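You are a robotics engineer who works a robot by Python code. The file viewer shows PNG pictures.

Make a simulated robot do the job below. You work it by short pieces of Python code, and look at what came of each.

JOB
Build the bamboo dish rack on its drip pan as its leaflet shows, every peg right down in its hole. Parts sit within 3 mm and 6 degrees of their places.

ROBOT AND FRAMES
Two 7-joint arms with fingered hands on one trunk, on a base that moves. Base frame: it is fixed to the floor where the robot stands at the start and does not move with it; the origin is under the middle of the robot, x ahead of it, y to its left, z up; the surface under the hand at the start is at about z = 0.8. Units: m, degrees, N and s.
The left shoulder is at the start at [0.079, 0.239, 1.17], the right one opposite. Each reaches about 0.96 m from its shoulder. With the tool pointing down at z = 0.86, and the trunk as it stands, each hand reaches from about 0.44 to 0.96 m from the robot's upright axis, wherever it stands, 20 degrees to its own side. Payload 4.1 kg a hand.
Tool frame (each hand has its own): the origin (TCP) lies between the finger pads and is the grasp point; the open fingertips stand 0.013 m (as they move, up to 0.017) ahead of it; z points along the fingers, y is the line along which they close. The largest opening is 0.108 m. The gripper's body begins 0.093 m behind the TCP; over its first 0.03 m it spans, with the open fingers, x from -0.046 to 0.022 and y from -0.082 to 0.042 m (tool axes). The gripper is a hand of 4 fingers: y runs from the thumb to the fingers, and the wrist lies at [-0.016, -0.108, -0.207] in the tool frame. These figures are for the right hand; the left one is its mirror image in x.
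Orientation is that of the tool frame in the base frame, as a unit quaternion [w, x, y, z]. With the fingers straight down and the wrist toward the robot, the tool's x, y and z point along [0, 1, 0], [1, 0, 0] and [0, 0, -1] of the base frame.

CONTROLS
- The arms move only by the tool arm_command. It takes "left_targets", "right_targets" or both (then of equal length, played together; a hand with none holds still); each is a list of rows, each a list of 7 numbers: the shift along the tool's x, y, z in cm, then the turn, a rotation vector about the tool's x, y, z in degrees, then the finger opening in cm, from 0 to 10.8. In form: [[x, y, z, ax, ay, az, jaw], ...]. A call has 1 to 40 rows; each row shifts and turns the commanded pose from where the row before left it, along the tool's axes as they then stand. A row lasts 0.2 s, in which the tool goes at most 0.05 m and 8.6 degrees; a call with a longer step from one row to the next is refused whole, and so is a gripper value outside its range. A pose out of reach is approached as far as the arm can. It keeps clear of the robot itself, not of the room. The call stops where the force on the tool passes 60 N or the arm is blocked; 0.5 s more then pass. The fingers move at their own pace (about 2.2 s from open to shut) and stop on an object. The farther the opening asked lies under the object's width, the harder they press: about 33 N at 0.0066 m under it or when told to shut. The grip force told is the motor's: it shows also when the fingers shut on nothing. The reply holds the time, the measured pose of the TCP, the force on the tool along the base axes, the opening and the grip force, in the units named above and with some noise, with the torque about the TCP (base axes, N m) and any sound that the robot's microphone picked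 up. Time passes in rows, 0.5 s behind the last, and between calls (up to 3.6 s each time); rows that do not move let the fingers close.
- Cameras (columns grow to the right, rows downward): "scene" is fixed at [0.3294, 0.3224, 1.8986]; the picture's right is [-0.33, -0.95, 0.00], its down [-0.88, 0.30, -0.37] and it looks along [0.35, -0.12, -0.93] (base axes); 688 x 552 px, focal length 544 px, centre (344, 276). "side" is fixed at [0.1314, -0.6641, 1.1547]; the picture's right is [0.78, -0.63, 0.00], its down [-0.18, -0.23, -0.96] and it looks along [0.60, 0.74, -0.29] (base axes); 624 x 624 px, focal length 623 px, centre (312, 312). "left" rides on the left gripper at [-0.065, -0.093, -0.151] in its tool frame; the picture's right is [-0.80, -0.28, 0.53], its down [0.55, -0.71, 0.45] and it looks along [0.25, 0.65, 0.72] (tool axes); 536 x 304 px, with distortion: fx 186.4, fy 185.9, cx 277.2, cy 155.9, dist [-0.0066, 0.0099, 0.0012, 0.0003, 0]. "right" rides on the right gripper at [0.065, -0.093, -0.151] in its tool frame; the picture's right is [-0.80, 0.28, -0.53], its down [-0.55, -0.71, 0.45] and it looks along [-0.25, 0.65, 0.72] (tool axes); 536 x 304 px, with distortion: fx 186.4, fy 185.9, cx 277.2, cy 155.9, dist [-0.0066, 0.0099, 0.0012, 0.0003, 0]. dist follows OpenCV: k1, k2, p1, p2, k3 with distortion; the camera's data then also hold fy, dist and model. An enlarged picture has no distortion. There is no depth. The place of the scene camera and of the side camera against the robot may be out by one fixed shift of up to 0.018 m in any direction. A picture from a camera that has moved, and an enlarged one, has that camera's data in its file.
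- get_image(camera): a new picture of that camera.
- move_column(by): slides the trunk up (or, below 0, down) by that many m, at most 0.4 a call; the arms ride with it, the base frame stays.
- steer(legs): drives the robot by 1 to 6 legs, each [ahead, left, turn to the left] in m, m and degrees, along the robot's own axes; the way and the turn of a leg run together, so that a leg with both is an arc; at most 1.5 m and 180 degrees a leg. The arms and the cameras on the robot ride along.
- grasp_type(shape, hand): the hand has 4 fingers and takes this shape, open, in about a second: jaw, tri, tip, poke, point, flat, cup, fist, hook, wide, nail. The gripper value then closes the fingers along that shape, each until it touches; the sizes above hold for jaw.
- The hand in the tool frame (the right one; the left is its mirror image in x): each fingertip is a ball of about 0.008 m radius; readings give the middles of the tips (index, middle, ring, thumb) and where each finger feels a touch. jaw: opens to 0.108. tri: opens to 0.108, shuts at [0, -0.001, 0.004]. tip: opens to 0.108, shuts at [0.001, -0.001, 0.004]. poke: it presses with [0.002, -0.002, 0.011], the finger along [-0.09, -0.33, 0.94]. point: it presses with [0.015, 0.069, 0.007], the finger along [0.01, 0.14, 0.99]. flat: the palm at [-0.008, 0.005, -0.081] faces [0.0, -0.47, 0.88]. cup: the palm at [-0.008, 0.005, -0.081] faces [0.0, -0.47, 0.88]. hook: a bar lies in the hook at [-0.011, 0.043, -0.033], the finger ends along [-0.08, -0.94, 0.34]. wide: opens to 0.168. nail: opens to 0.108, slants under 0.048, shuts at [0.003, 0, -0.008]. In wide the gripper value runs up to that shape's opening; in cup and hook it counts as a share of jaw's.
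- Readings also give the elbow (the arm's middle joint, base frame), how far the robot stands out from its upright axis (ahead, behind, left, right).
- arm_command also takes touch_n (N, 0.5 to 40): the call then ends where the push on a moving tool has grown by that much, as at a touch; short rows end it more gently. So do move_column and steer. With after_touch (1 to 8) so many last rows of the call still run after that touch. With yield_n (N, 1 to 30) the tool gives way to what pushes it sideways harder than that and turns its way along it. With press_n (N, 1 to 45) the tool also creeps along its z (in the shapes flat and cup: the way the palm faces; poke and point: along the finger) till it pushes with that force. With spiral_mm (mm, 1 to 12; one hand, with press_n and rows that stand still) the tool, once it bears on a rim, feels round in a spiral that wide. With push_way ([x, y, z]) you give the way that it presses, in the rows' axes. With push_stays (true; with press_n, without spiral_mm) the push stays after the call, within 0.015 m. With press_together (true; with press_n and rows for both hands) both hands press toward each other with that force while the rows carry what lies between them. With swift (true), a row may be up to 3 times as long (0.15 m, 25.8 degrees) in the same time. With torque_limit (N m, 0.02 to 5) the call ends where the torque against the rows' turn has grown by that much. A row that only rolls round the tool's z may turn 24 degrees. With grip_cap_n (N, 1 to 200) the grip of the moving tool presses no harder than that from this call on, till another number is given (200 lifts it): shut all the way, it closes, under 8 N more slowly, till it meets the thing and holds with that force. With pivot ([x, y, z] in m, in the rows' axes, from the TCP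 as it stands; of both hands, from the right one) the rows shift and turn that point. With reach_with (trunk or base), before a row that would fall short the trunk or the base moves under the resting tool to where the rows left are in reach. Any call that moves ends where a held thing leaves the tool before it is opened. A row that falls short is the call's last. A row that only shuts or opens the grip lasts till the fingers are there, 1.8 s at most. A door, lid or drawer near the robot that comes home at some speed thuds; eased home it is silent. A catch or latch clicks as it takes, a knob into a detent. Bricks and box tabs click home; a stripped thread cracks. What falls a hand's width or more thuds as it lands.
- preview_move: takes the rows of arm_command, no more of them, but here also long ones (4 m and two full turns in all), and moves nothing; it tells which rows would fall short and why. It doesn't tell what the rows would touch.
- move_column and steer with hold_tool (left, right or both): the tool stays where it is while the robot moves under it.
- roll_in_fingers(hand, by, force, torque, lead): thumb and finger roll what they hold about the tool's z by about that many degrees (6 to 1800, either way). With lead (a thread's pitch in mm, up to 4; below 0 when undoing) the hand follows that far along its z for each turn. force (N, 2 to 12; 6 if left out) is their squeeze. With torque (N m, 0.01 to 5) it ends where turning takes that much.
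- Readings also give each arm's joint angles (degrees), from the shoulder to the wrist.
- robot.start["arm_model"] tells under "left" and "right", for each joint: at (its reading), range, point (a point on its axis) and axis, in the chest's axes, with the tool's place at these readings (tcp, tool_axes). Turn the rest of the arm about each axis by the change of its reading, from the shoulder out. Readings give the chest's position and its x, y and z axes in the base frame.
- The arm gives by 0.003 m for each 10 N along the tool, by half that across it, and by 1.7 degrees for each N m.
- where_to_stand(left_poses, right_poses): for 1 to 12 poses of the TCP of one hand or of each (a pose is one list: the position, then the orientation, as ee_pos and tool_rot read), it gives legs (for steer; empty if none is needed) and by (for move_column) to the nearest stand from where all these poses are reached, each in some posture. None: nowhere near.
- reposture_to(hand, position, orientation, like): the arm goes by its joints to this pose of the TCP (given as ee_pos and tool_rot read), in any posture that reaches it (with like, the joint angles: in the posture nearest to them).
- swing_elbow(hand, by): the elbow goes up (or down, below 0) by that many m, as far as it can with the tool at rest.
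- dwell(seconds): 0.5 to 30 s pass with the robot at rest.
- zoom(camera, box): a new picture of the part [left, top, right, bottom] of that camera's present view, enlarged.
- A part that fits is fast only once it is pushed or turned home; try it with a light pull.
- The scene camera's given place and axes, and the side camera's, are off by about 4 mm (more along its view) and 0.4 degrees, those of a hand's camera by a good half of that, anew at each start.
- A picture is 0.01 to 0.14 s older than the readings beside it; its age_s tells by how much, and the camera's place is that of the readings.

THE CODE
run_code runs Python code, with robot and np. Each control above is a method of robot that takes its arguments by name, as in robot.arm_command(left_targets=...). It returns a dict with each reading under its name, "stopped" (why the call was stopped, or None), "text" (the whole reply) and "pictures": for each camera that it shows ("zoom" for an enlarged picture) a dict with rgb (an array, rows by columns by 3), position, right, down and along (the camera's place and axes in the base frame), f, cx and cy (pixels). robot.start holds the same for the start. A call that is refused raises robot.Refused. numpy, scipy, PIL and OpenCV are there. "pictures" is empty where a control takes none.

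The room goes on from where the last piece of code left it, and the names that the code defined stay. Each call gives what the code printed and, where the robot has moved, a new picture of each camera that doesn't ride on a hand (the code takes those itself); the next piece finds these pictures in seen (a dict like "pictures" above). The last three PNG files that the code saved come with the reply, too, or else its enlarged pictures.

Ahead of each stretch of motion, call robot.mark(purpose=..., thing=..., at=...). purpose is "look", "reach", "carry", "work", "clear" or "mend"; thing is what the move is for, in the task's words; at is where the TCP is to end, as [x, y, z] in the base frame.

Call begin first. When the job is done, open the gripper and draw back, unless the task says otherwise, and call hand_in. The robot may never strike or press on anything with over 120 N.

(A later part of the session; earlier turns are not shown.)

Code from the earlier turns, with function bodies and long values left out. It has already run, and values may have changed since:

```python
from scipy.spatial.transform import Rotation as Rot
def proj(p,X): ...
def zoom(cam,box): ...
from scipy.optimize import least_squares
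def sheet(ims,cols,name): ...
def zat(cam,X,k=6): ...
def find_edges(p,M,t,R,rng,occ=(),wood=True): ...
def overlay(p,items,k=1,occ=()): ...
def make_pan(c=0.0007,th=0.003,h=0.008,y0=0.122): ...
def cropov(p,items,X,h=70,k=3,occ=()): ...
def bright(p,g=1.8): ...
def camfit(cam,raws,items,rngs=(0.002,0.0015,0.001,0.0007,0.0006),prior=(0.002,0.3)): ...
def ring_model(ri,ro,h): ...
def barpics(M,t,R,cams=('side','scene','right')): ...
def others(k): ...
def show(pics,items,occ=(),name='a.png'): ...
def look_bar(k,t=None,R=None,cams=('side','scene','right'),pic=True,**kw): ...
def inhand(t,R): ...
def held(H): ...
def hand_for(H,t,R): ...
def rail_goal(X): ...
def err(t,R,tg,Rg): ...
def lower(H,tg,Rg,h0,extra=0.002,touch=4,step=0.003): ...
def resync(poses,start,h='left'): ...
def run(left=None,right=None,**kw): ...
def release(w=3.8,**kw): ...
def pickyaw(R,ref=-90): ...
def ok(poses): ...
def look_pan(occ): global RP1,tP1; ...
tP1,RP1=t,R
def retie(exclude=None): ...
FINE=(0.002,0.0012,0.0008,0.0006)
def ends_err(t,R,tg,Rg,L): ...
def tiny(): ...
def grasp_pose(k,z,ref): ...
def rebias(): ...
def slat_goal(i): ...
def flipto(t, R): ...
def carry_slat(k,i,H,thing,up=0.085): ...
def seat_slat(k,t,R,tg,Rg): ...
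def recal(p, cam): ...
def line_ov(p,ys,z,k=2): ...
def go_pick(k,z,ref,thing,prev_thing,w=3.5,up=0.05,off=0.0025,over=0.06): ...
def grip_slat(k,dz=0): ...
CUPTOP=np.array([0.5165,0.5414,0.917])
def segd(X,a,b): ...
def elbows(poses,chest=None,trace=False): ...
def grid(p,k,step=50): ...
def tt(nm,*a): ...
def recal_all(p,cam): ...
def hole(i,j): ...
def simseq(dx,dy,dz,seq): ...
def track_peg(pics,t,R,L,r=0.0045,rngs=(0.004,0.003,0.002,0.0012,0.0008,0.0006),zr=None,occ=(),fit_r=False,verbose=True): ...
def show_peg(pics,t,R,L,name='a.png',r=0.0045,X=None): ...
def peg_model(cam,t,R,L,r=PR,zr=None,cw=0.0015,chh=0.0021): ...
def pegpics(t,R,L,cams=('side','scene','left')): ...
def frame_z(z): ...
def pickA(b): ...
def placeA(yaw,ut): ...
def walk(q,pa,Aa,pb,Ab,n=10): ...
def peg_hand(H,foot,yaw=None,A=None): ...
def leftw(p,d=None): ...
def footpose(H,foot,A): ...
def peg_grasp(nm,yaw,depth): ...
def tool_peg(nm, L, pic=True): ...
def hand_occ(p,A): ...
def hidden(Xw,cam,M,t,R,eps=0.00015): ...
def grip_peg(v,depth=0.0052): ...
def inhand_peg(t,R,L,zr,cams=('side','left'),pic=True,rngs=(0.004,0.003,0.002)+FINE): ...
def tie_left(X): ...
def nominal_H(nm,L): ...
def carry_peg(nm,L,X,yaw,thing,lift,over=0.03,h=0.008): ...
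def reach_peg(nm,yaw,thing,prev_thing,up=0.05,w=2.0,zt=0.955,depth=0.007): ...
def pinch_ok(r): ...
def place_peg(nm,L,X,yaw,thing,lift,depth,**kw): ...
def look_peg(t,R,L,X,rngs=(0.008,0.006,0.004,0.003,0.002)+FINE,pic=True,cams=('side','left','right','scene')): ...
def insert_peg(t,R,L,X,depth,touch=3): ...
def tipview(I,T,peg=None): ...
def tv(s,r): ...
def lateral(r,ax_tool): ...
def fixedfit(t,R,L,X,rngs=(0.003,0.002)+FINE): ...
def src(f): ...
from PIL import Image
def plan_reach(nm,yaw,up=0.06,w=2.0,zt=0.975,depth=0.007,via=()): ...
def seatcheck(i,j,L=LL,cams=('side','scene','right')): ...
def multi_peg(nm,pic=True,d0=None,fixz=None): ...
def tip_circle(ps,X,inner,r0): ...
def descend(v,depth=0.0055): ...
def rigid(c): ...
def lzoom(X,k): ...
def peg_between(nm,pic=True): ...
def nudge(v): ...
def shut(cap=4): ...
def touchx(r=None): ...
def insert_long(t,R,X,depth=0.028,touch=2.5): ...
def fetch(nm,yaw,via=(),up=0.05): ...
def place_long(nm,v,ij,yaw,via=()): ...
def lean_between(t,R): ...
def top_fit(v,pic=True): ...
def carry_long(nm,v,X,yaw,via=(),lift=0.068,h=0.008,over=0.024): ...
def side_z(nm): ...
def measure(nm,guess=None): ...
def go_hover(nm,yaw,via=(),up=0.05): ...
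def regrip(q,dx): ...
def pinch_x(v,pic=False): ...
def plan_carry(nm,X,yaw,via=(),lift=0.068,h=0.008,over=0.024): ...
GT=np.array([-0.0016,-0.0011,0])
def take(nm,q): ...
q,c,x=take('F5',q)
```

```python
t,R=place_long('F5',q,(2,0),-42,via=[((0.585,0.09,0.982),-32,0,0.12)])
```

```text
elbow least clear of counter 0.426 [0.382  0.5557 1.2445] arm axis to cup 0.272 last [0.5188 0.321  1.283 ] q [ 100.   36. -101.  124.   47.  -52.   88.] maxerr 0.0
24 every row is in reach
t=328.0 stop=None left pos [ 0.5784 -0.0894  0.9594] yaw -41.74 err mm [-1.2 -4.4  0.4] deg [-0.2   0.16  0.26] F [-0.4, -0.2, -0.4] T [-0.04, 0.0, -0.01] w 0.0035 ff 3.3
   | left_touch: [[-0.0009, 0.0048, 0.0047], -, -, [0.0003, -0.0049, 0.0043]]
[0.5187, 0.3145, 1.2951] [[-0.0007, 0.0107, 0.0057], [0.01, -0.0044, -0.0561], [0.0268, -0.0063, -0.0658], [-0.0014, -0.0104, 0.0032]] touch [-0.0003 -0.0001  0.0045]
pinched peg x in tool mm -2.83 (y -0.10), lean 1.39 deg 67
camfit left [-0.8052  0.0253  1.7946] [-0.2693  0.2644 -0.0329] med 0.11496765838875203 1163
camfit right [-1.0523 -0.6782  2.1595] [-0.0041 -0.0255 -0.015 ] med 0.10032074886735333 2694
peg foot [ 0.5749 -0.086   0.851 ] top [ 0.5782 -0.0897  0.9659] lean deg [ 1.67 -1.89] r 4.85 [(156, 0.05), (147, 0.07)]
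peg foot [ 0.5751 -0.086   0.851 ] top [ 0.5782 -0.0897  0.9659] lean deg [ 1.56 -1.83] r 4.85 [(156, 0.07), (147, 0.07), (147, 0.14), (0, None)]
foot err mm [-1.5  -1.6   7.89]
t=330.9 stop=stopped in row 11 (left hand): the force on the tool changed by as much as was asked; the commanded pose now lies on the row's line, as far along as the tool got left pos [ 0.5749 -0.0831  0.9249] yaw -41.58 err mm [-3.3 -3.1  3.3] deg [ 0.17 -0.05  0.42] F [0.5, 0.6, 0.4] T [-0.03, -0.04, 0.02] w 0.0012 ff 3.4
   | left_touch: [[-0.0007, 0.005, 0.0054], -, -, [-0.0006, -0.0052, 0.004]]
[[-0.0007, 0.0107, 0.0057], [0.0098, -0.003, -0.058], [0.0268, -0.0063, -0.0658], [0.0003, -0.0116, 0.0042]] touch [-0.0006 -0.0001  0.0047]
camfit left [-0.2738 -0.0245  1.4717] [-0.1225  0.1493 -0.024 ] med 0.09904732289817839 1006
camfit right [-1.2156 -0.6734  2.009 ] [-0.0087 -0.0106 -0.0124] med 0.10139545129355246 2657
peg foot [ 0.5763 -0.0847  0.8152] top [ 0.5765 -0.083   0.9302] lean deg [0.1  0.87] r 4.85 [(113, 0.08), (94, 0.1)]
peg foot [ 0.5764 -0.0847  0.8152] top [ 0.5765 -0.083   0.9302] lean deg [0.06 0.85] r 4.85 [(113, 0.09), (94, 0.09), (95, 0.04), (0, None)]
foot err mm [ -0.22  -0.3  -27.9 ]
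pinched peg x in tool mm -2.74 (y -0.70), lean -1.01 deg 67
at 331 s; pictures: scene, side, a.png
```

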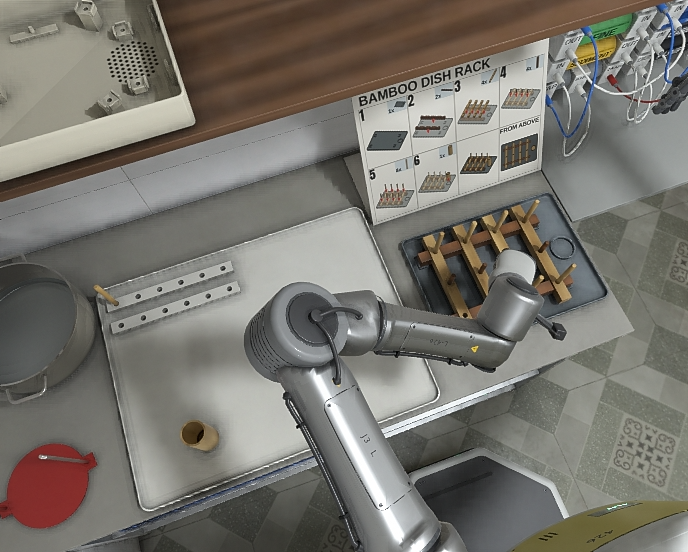

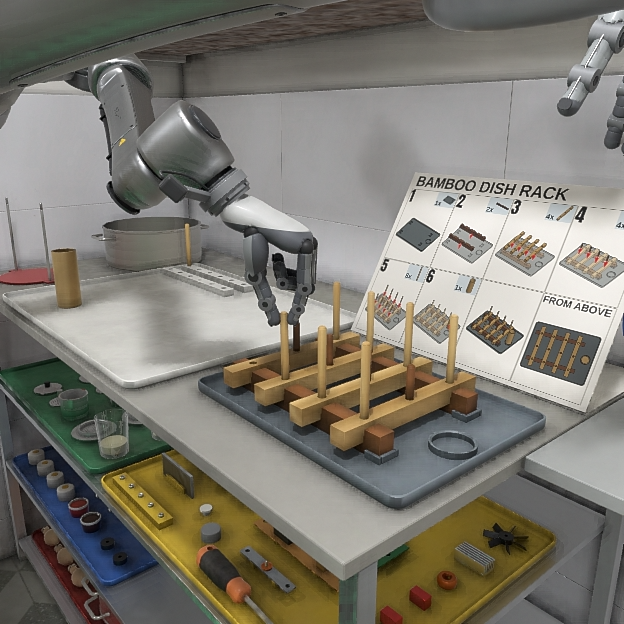

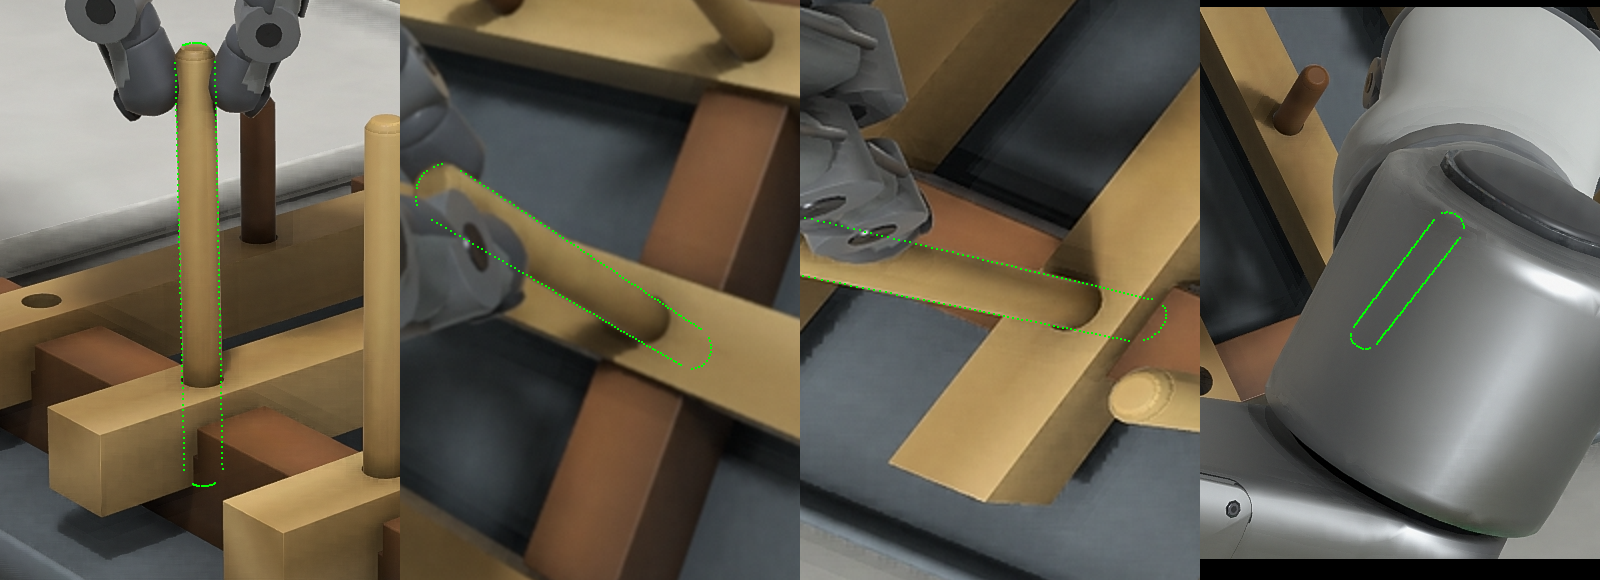

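```python
q=go_hover('B5',10)
t,R=seatcheck(2,0,cams=('side','scene'))
q,c,x=take('B5',q)
```

```text
elbow least clear of counter 0.393 [0.4286 0.5154 1.2132] arm axis to cup 0.272 last [0.4286 0.5154 1.2132] q [  80.   65. -100.   45.  114.  -38.    3.] maxerr 0.0
25 every row is in reach
t=332.6 stop=None left pos [ 0.5749 -0.0831  0.9247] yaw -41.58 err mm [-3.3 -3.1  0.4] deg [ 0.17 -0.05  0.42] F [0.4, -0.1, 0.6] T [-0.04, 0.0, -0.03] w 0.0198 ff 0.0
   | left_mean force: [0.11, 0.25, 0.24]
   | right_mean force: [0.05, -0.04, 0.01]
t=338.8 stop=None left pos [0.8422 0.6509 0.9386] yaw 9.98 err mm [-2.5 -5.7  1.5] deg [ 0.16  0.01 -0.02] F [0.2, -0.3, 0.8] T [0.01, 0.0, 0.0] w 0.0198 ff 0.1
[0.4169, 0.5269, 1.2288]
side shift [-1.27 -0.04] fit 0.10 0.06 69 top by side [ 2.1 -0.8 19.3]
top fit mm [ 0.09 -0.65 19.25] 37 arc 11 428
peg foot [ 0.5764 -0.0843  0.8152] top [ 0.5763 -0.085   0.9302] lean deg [-0.03 -0.35] r 4.85 [(120, 0.07), (121, 0.12)]
hole 2 0 foot err mm [ -0.2    0.1  -27.93]
t=340.0 stop=None left pos [0.8421 0.6546 0.9132] yaw 9.98 err mm [-2.7 -3.7  0.6] deg [ 0.09 -0.07 -0.02] F [-0.1, -0.5, -0.8] T [0.0, -0.03, 0.0] w 0.0198 ff 0.1
side shift [-0.23 -0.66] fit 0.09 0.09 69 top by side [-0.9 -2.1 -6.8]
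top fit mm [-2.45 -1.78 -6.79] 43 arc 13 499
t=340.6 stop=None left pos [0.8425 0.6541 0.9136] yaw 10.14 err mm [-1.8 -3.2  1. ] deg [ 0.09 -0.07  0.14] F [-0.2, -0.2, -0.2] T [-0.02, 0.0, 0.02] w 0.0198 ff 0.1
side shift [-0.71 -0.53] fit 0.08 0.06 69 top by side [-0.6 -2.  -6.3]
top fit mm [-1.71 -1.32 -6.26] 41 arc 13 496
t=341.7 stop=None left pos [0.8415 0.6544 0.9114] yaw 10.14 err mm [-2.8 -2.9 -1.2] deg [ 0.09 -0.07  0.14] F [0.2, 0.3, -0.2] T [0.02, -0.01, -0.03] w 0.0093 ff 3.3
   | left_mean force: [-0.02, -0.04, 0.41]
   | left_touch: [[-0.0007, 0.0042, 0.0041], -, -, [-0.0005, -0.0063, 0.003]]
   | right_mean force: [-0.09, 0.05, 0.08]
[[-0.0016, 0.0093, 0.0039], [0.0095, -0.0036, -0.0537], [0.0273, -0.0079, -0.0624], [0.0003, -0.0132, 0.0034]] [[-0.0007, 0.0042, 0.0041], None, None, [-0.0005, -0.0063, 0.003]]
mean touch mm [-0.6  -1.05  3.55]
pinched peg x in tool mm -2.44 (y -2.20), lean -0.11 deg 68
at 342 s; pictures: scene, side, a.png, c.png, b.png
```

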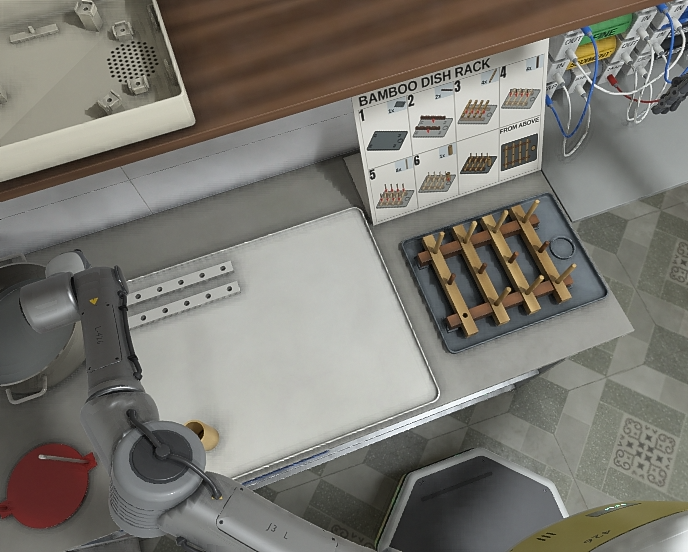

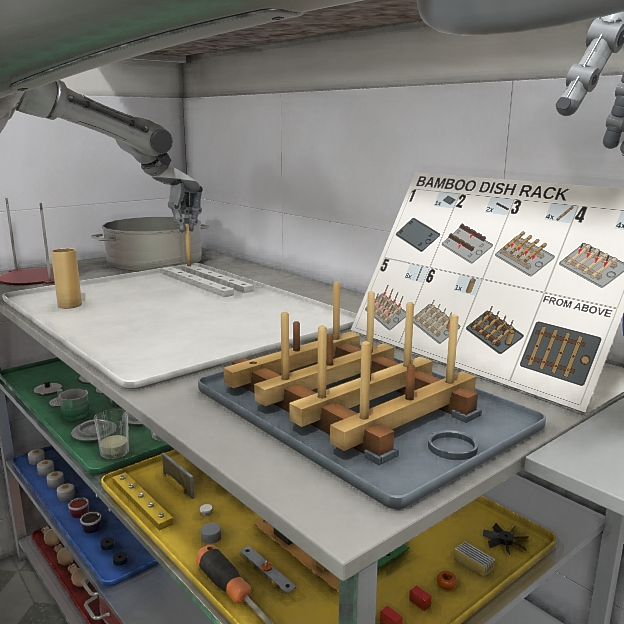

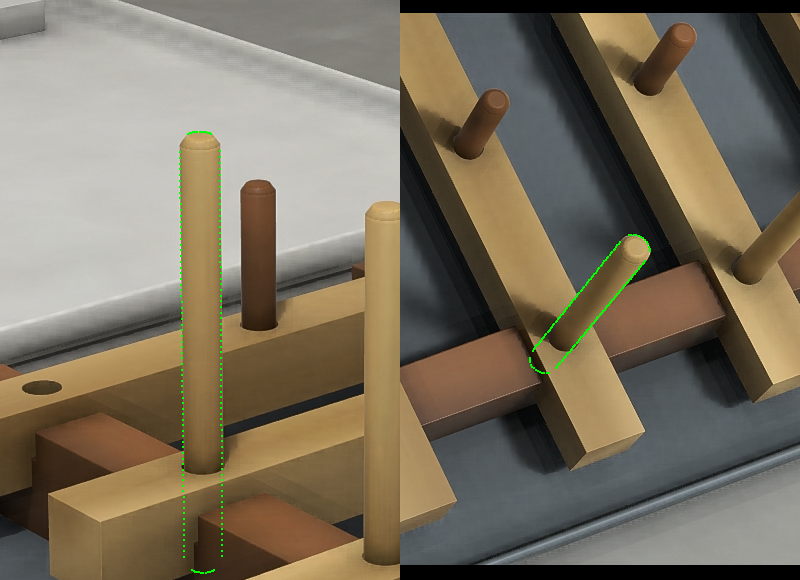

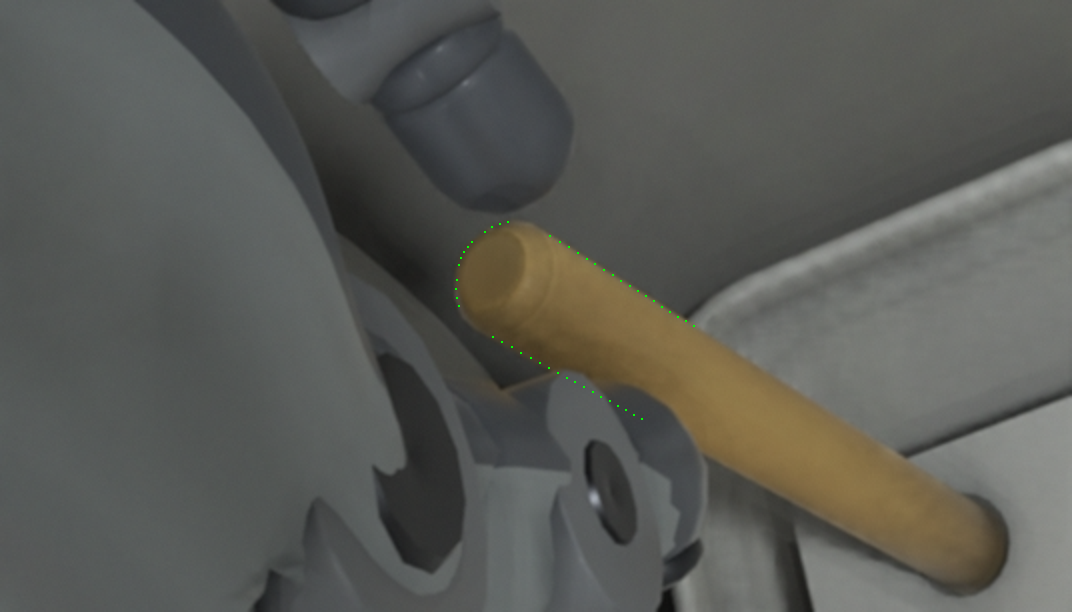

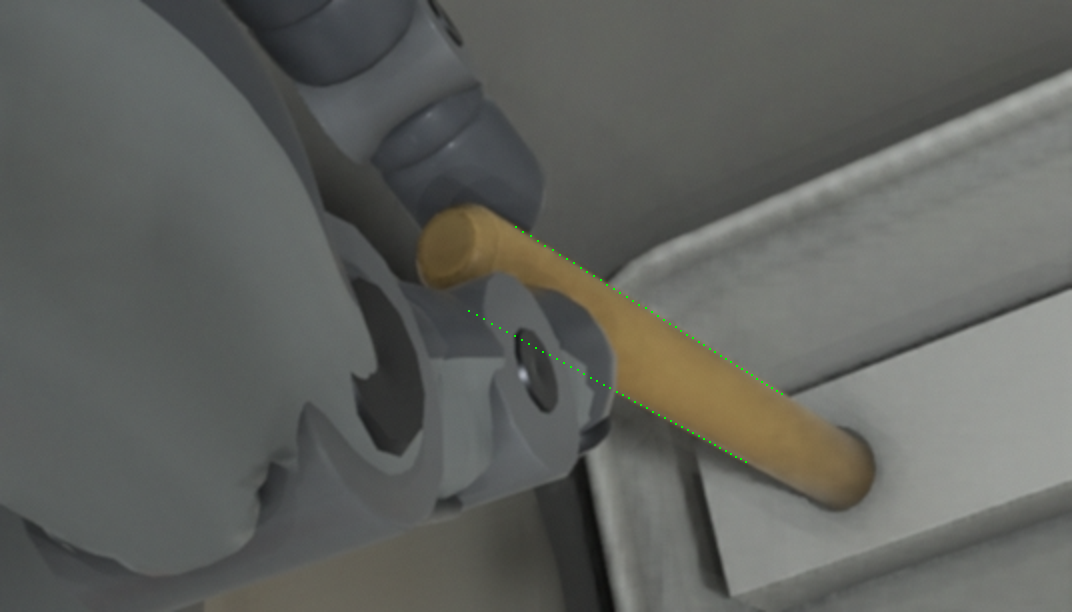

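```python
BR=np.array([0.0005,-0.0018,0])
t,R=place_long('B5',q,(3,0),-38)
```

```text
elbow least clear of counter 0.387 [0.4313 0.5162 1.207 ] arm axis to cup 0.261 last [0.4993 0.3865 1.2847] q [  99.   46. -103.  132.   43.  -53.   90.] maxerr 0.0
23 every row is in reach
t=347.6 stop=None left pos [ 0.5739 -0.0166  0.9567] yaw -38.20 err mm [-4.2 -3.3 -1. ] deg [-0.15  0.05 -0.2 ] F [-0.1, 0.5, -1.5] T [-0.02, -0.01, 0.03] w 0.0054 ff 3.6
   | left_touch: [[-0.0027, 0.0041, 0.0033], -, -, [0.0001, -0.0062, 0.0036]]
[0.4966, 0.3806, 1.2989] [[-0.002, 0.009, 0.0048], [0.0091, -0.0026, -0.0576], [0.0266, -0.0061, -0.0662], [0.0003, -0.0132, 0.0034]] touch [-0.0013 -0.001   0.0034]
pinched peg x in tool mm -2.73 (y -2.35), lean 1.39 deg 65
camfit left [-0.9888  0.4783  2.1351] [-0.1233  0.3345 -0.1342] med 0.12263935311476483 1035
camfit right [-1.0849 -0.4877  2.0152] [ 0.0057 -0.0182 -0.0026] med 0.09594193435993852 2719
peg foot [ 0.5705 -0.0123  0.8505] top [ 0.575  -0.0155  0.9654] lean deg [ 2.27 -1.6 ] r 4.85 [(158, 0.06), (141, 0.08)]
peg foot [ 0.5705 -0.0123  0.8505] top [ 0.5751 -0.0155  0.9654] lean deg [ 2.3  -1.58] r 4.85 [(158, 0.05), (139, 0.08), (146, 0.08), (0, None)]
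foot err mm [-4.43  2.1   7.36]
t=350.6 stop=stopped in row 11 (left hand): the force on the tool changed by as much as was asked; the commanded pose now lies on the row's line, as far along as the tool got left pos [ 0.5768 -0.0162  0.9218] yaw -38.16 err mm [-1.4 -3.8  0.8] deg [ 0.33 -0.1  -0.14] F [0.7, 0.5, -0.2] T [-0.01, 0.01, -0.05] w 0.0054 ff 2.7
   | left_touch: [[-0.0007, 0.0021, 0.0035], -, -, [0.0002, -0.0064, 0.0041]]
[[-0.0009, 0.0094, 0.0046], [0.0091, -0.0026, -0.0576], [0.0266, -0.0061, -0.0662], [0.0003, -0.0132, 0.0034]] touch [-0.0003 -0.0022  0.0038]
camfit left [-0.5251 -0.6231  1.1549] [-0.2199  0.0698 -0.1262] med 0.08695224095359817 911
camfit right [-1.1615 -0.7389  2.0332] [-0.0119 -0.021  -0.0119] med 0.09834295119858996 2744
peg foot [ 0.5752 -0.0141  0.8152] top [ 0.5756 -0.0141  0.9302] lean deg [ 0.22 -0.02] r 4.85 [(109, 0.08), (91, 0.11)]
peg foot [ 0.5753 -0.0141  0.8153] top [ 0.5755 -0.0141  0.9303] lean deg [ 0.13 -0.  ] r 4.85 [(109, 0.08), (91, 0.13), (99, 0.12), (0, None)]
foot err mm [  0.36   0.29 -27.89]
pinched peg x in tool mm -2.14 (y -2.15), lean -0.26 deg 66
at 351 s; pictures: scene, side, a.png
```

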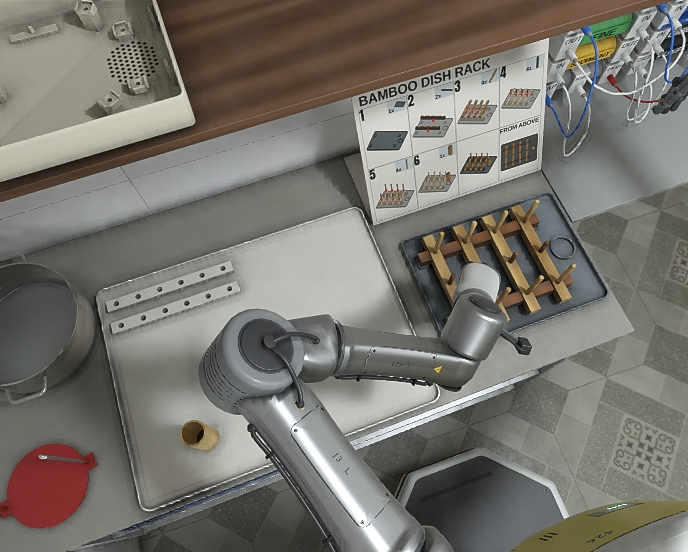

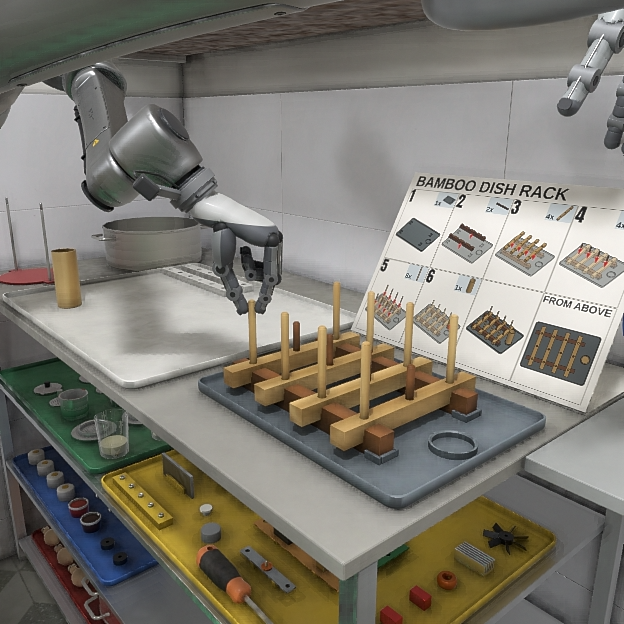

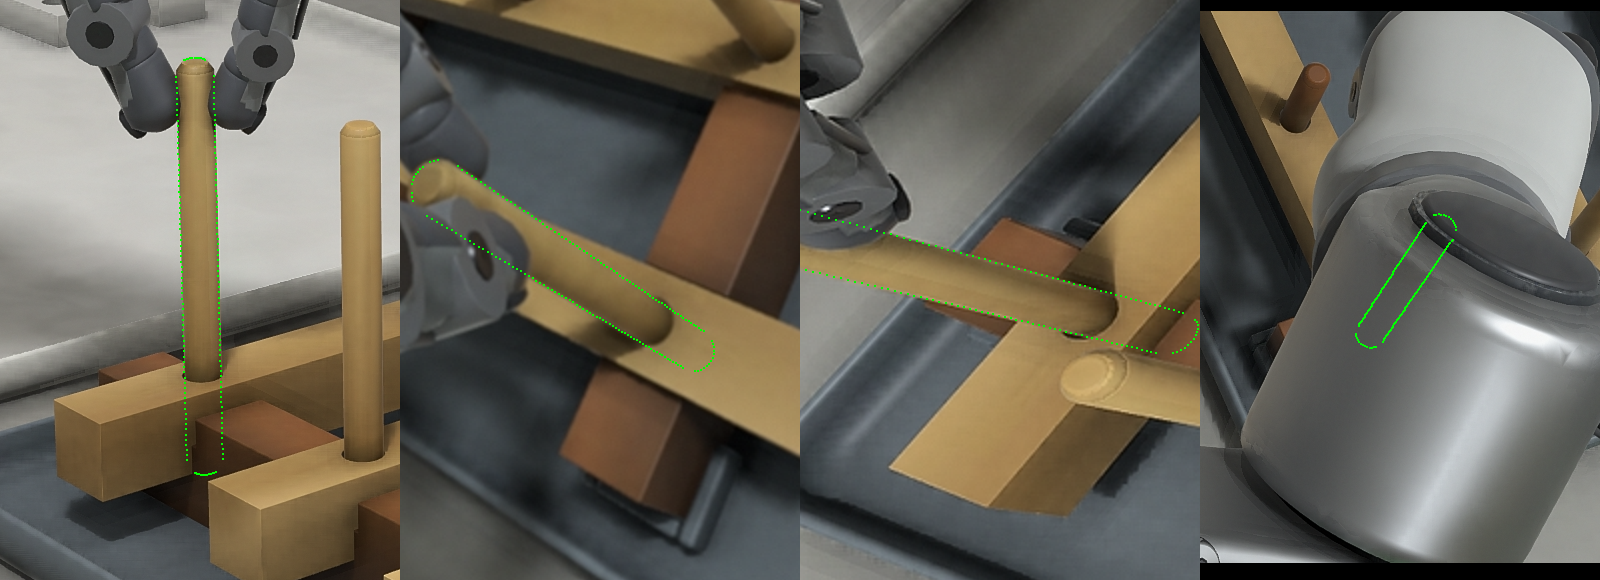

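```python
RING0=tP1+RP1@np.array([0,-0.169,0.005]); print(RING0,tP1,RP1)
retie()
PC=[zat('scene',CUPTOP-[0,0,0.05],6),zat('side',CUPTOP-[0,0,0.055],6)]
PRG=[zat('scene',RING0,6),zat('side',RING0,6),zat('right',RING0,4)]
def crop(p,X,w,h,k):
    im=Image.fromarray(p['rgb']); im=im.resize((im.width*k,im.height*k),Image.BICUBIC); u,v=proj(p,X)[0]*k; return im.crop((int(u-w/2),int(v-h/2),int(u+w/2),int(v+h/2)))
sheet([crop(PC[0],CUPTOP-[0,0,0.05],700,800,2),crop(PC[1],CUPTOP-[0,0,0.055],700,800,2)],2,'a.png')
sheet([crop(PRG[0],RING0,500,500,2),crop(PRG[1],RING0,800,500,2),crop(PRG[2],RING0,500,500,2)],2,'b.png')
z=zoom('scene',[405,135,545,205]); Image.fromarray(z['rgb']).resize((1376,int(1376*z['rgb'].shape[0]/z['rgb'].shape[1])),Image.BICUBIC).save('c.png')
```

```text
[ 0.6544 -0.2877  0.8123] [ 0.6513 -0.1187  0.8073] [[ 0.9998 -0.0185  0.    ]
 [ 0.0185  0.9998  0.    ]
 [ 0.      0.      1.    ]]
camfit right [-1.137  -0.8018  2.0659] [-0.0176 -0.0246 -0.0146] med 0.09874718641248517 2741
at 351 s; pictures: a.png, b.png, c.png
```

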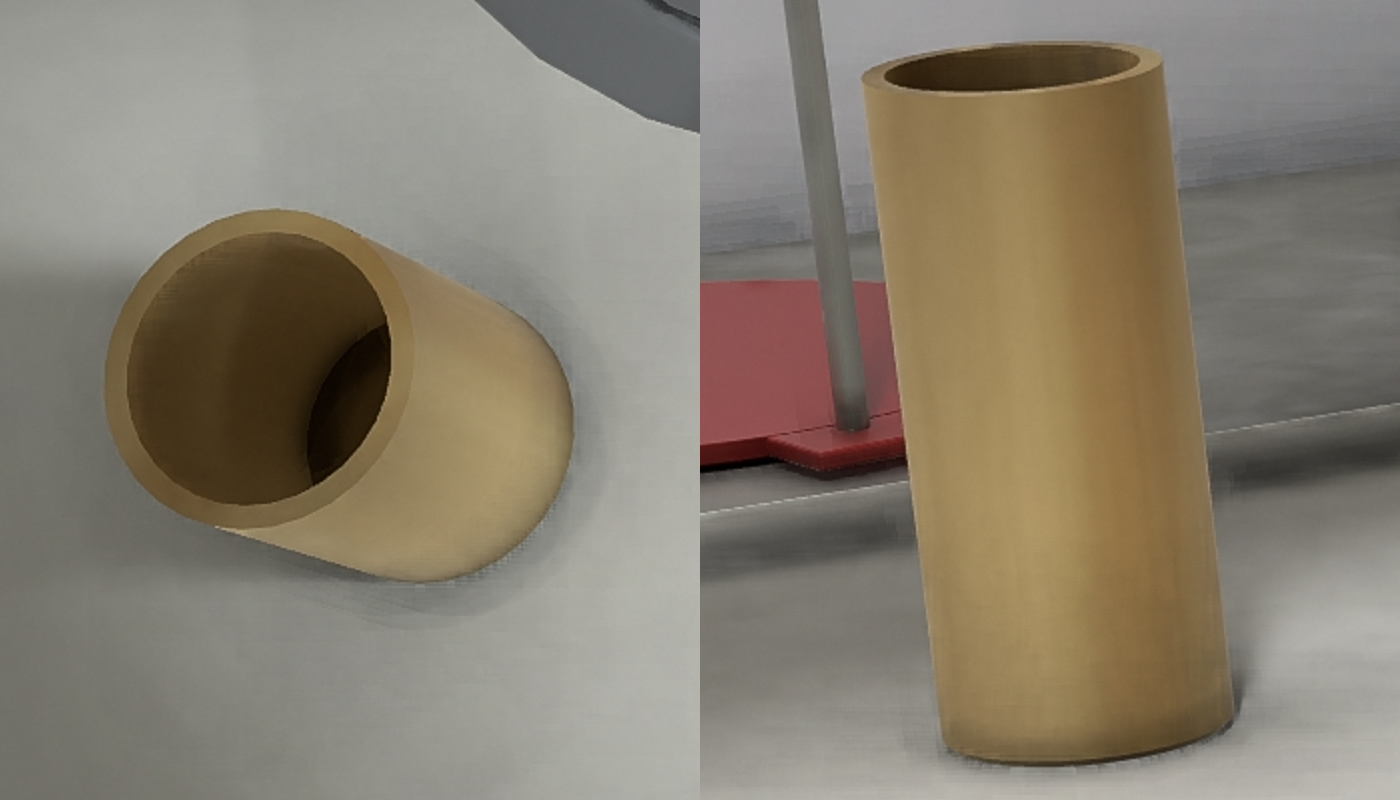

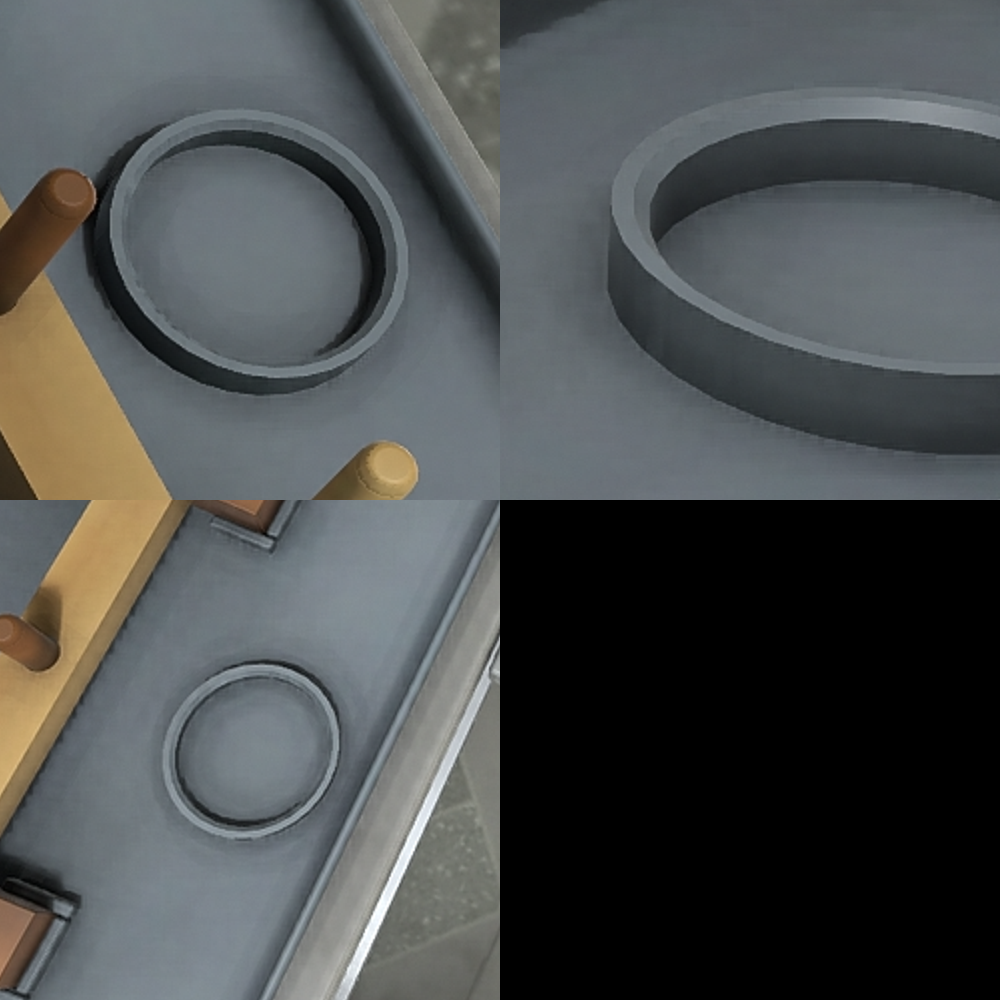

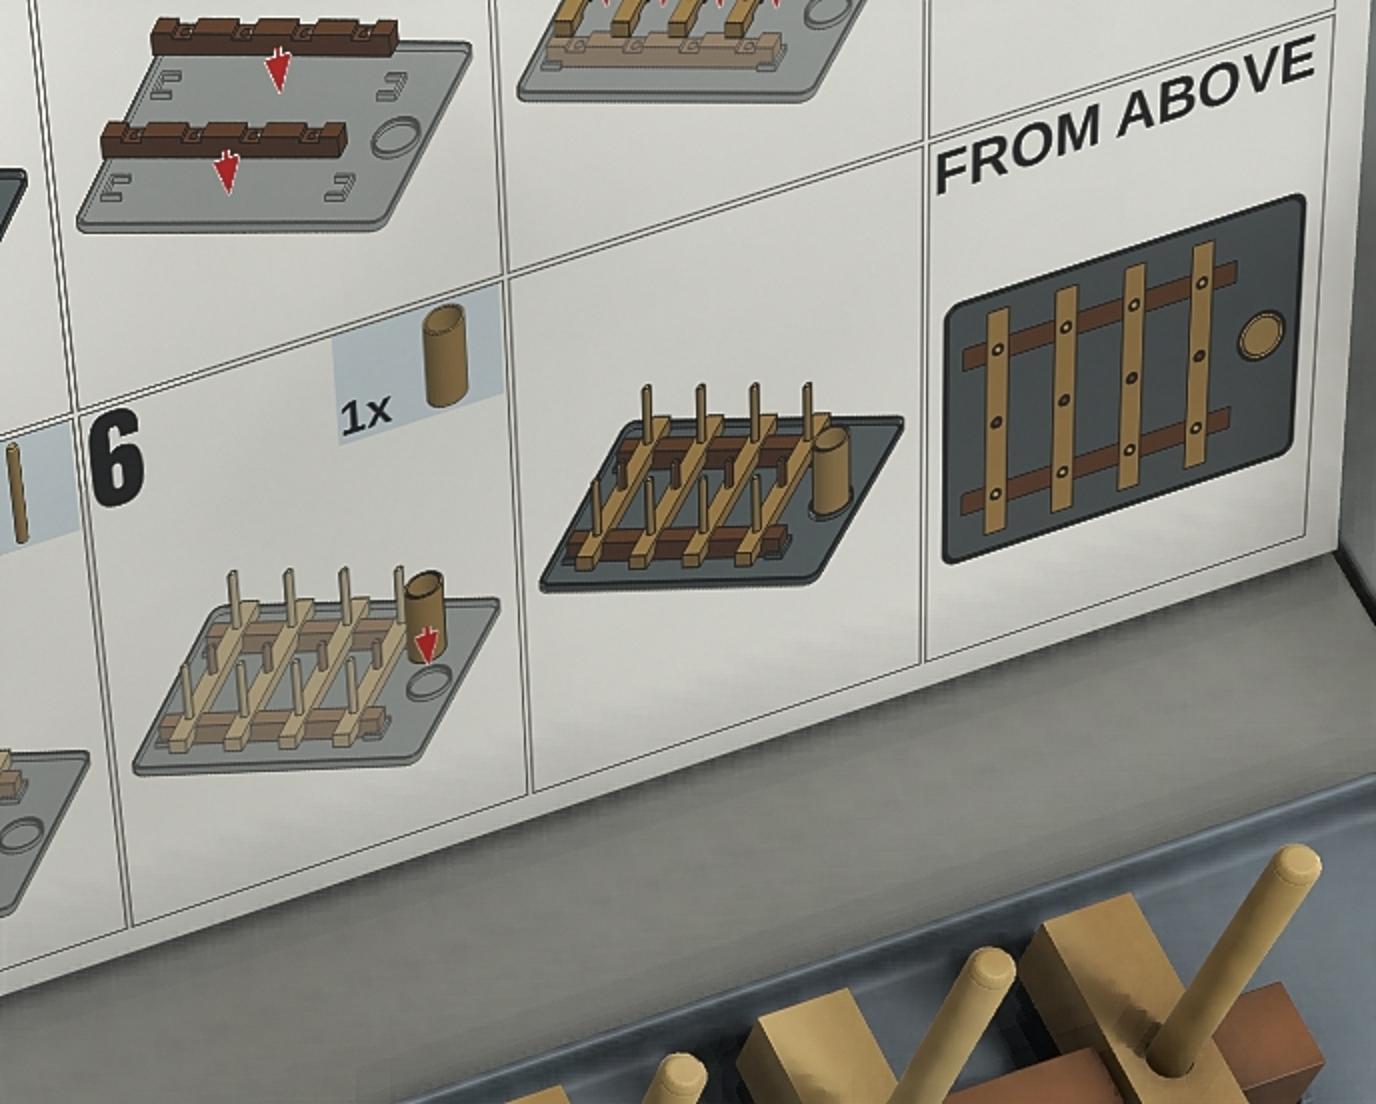

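```python
def arc(r,z,a0,half,n):
    a=a0+np.linspace(-half,half,n); return np.stack([r*np.cos(a),r*np.sin(a),np.full(n,z)],1),np.stack([-np.sin(a),np.cos(a),0*a],1)
def pack(L_): return dict(pts=np.concatenate([a for a,b in L_]),tan=np.concatenate([b for a,b in L_]),boxes=[])
def cup_model(cam,t,R,par,zr=None,rim=True,foot=True):
    r,h,ri=par; o=R.T@(cam-t); d=np.hypot(o[0],o[1]); a0=np.arctan2(o[1],o[0]); da=np.arccos(min(r/d,1)); L_=[]
    z=np.linspace(*(zr or (0.005,0.105)),34)
    for s in(-1,1): L_.append((np.stack([0*z+r*np.cos(a0+s*da),0*z+r*np.sin(a0+s*da),z],1),np.tile([0,0,1.],(len(z),1))))
    if rim: L_+=[arc(r,h,a0+np.pi,1.3,25),arc(ri,h,a0,3.05,50)]
    if foot: L_.append(arc(r,0.0015,a0,1.1,25))
    return pack(L_)
def ring_model2(cam,t,R,par):
    ro,h,ri,hi=par; o=R.T@(cam-t); a0=np.arctan2(o[1],o[0])
    return pack([arc(ro,h,a0,1.2,30),arc(ro,0,a0,1.1,30),arc(ri,hi,a0+np.pi,1.1,30),arc(ri,0,a0+np.pi,0.9,30),arc(ro,h,a0+np.pi,1.5,30)])
def fitpar(model,pics,t,R,par,free,rngs,occ=(),wood=True):
    t=np.array(t,float); par=np.array(par,float); fr=np.array(free,bool)
    for rng in rngs:
        Es=[find_edges(p,model(p['position'],t,R,par),t,R,rng,occ,wood) for p in pics]
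        def st(x):
            y=np.zeros(len(fr)); y[fr]=x; R2=R@Rot.from_rotvec([y[3]*0.02,y[4]*0.02,0]).as_matrix(); return t+y[:3]*0.001,R2,par+y[5:]*0.001
        def res(x):
            t_,R_,p_=st(x); return np.concatenate([((proj(p,model(p['position'],t_,R_,p_)['pts'][i]@R_.T+t_)-e)*n).sum(1)*w for p,(i,e,n,w) in zip(pics,Es) if len(i)]+[x*0.02])
        s=least_squares(res,np.zeros(fr.sum()),loss='cauchy',f_scale=max(rng*200,0.12)); t,R,par=st(s.x)
    k=0;out=[]
    for (i,e,n,w) in Es: rr=s.fun[k:k+len(i)];k+=len(i); out.append((len(i),round(float(np.median(np.abs(rr))),2) if len(i) else None))
    print('fit',t,'lean',np.round(np.degrees(R[:2,2]),2),'par mm',np.round(par*1000,2),out); return t,R,par
def showm(model,pics,t,R,par,X,name,w=700,h=700,k=2):
    ims=[]
    for p in pics:
        im=overlay(p,[(model(p['position'],t,R,par),t,R)],k); u,v=proj(p,X)[0]*k; ims.append(im.crop((int(u-w/2),int(v-h/2),int(u+w/2),int(v+h/2))))
    sheet(ims,2,name)
I3=np.eye(3)
tC,RC,CP=fitpar(cup_model,PC,CUPTOP-[0,0,0.111],I3,(0.0235,0.11,0.020),(1,1,1,0,0,1,1,1),(0.003,0.002)+FINE)
showm(cup_model,PC,tC,RC,CP,tC+[0,0,0.055],'a.png',h=800)
tR,RR,RP=fitpar(ring_model2,PRG,RING0-[0,0,0.005],I3,(0.028,0.008,0.0245,0.0065),(1,1,1,0,0,1,1,1,1),(0.002,0.0015)+FINE,wood=False)
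showm(ring_model2,PRG,tR,RR,RP,tR+[0,0,0.004],'b.png',w=780,h=480)
print('ring in pan frame',RP1.T@(tR-tP1))
```

```text
fit [0.5169 0.5425 0.8052] lean [0. 0.] par mm [ 22.42 111.09  19.1 ] [(168, 0.04), (168, 0.05)]
fit [ 0.6546 -0.2883  0.807 ] lean [0. 0.] par mm [26.92  7.94 23.35  6.5 ] [(144, 0.04), (150, 0.02), (150, 0.17)]
ring in pan frame [ 0.0002 -0.1696 -0.0003]
at 351 s; pictures: a.png, b.png
```

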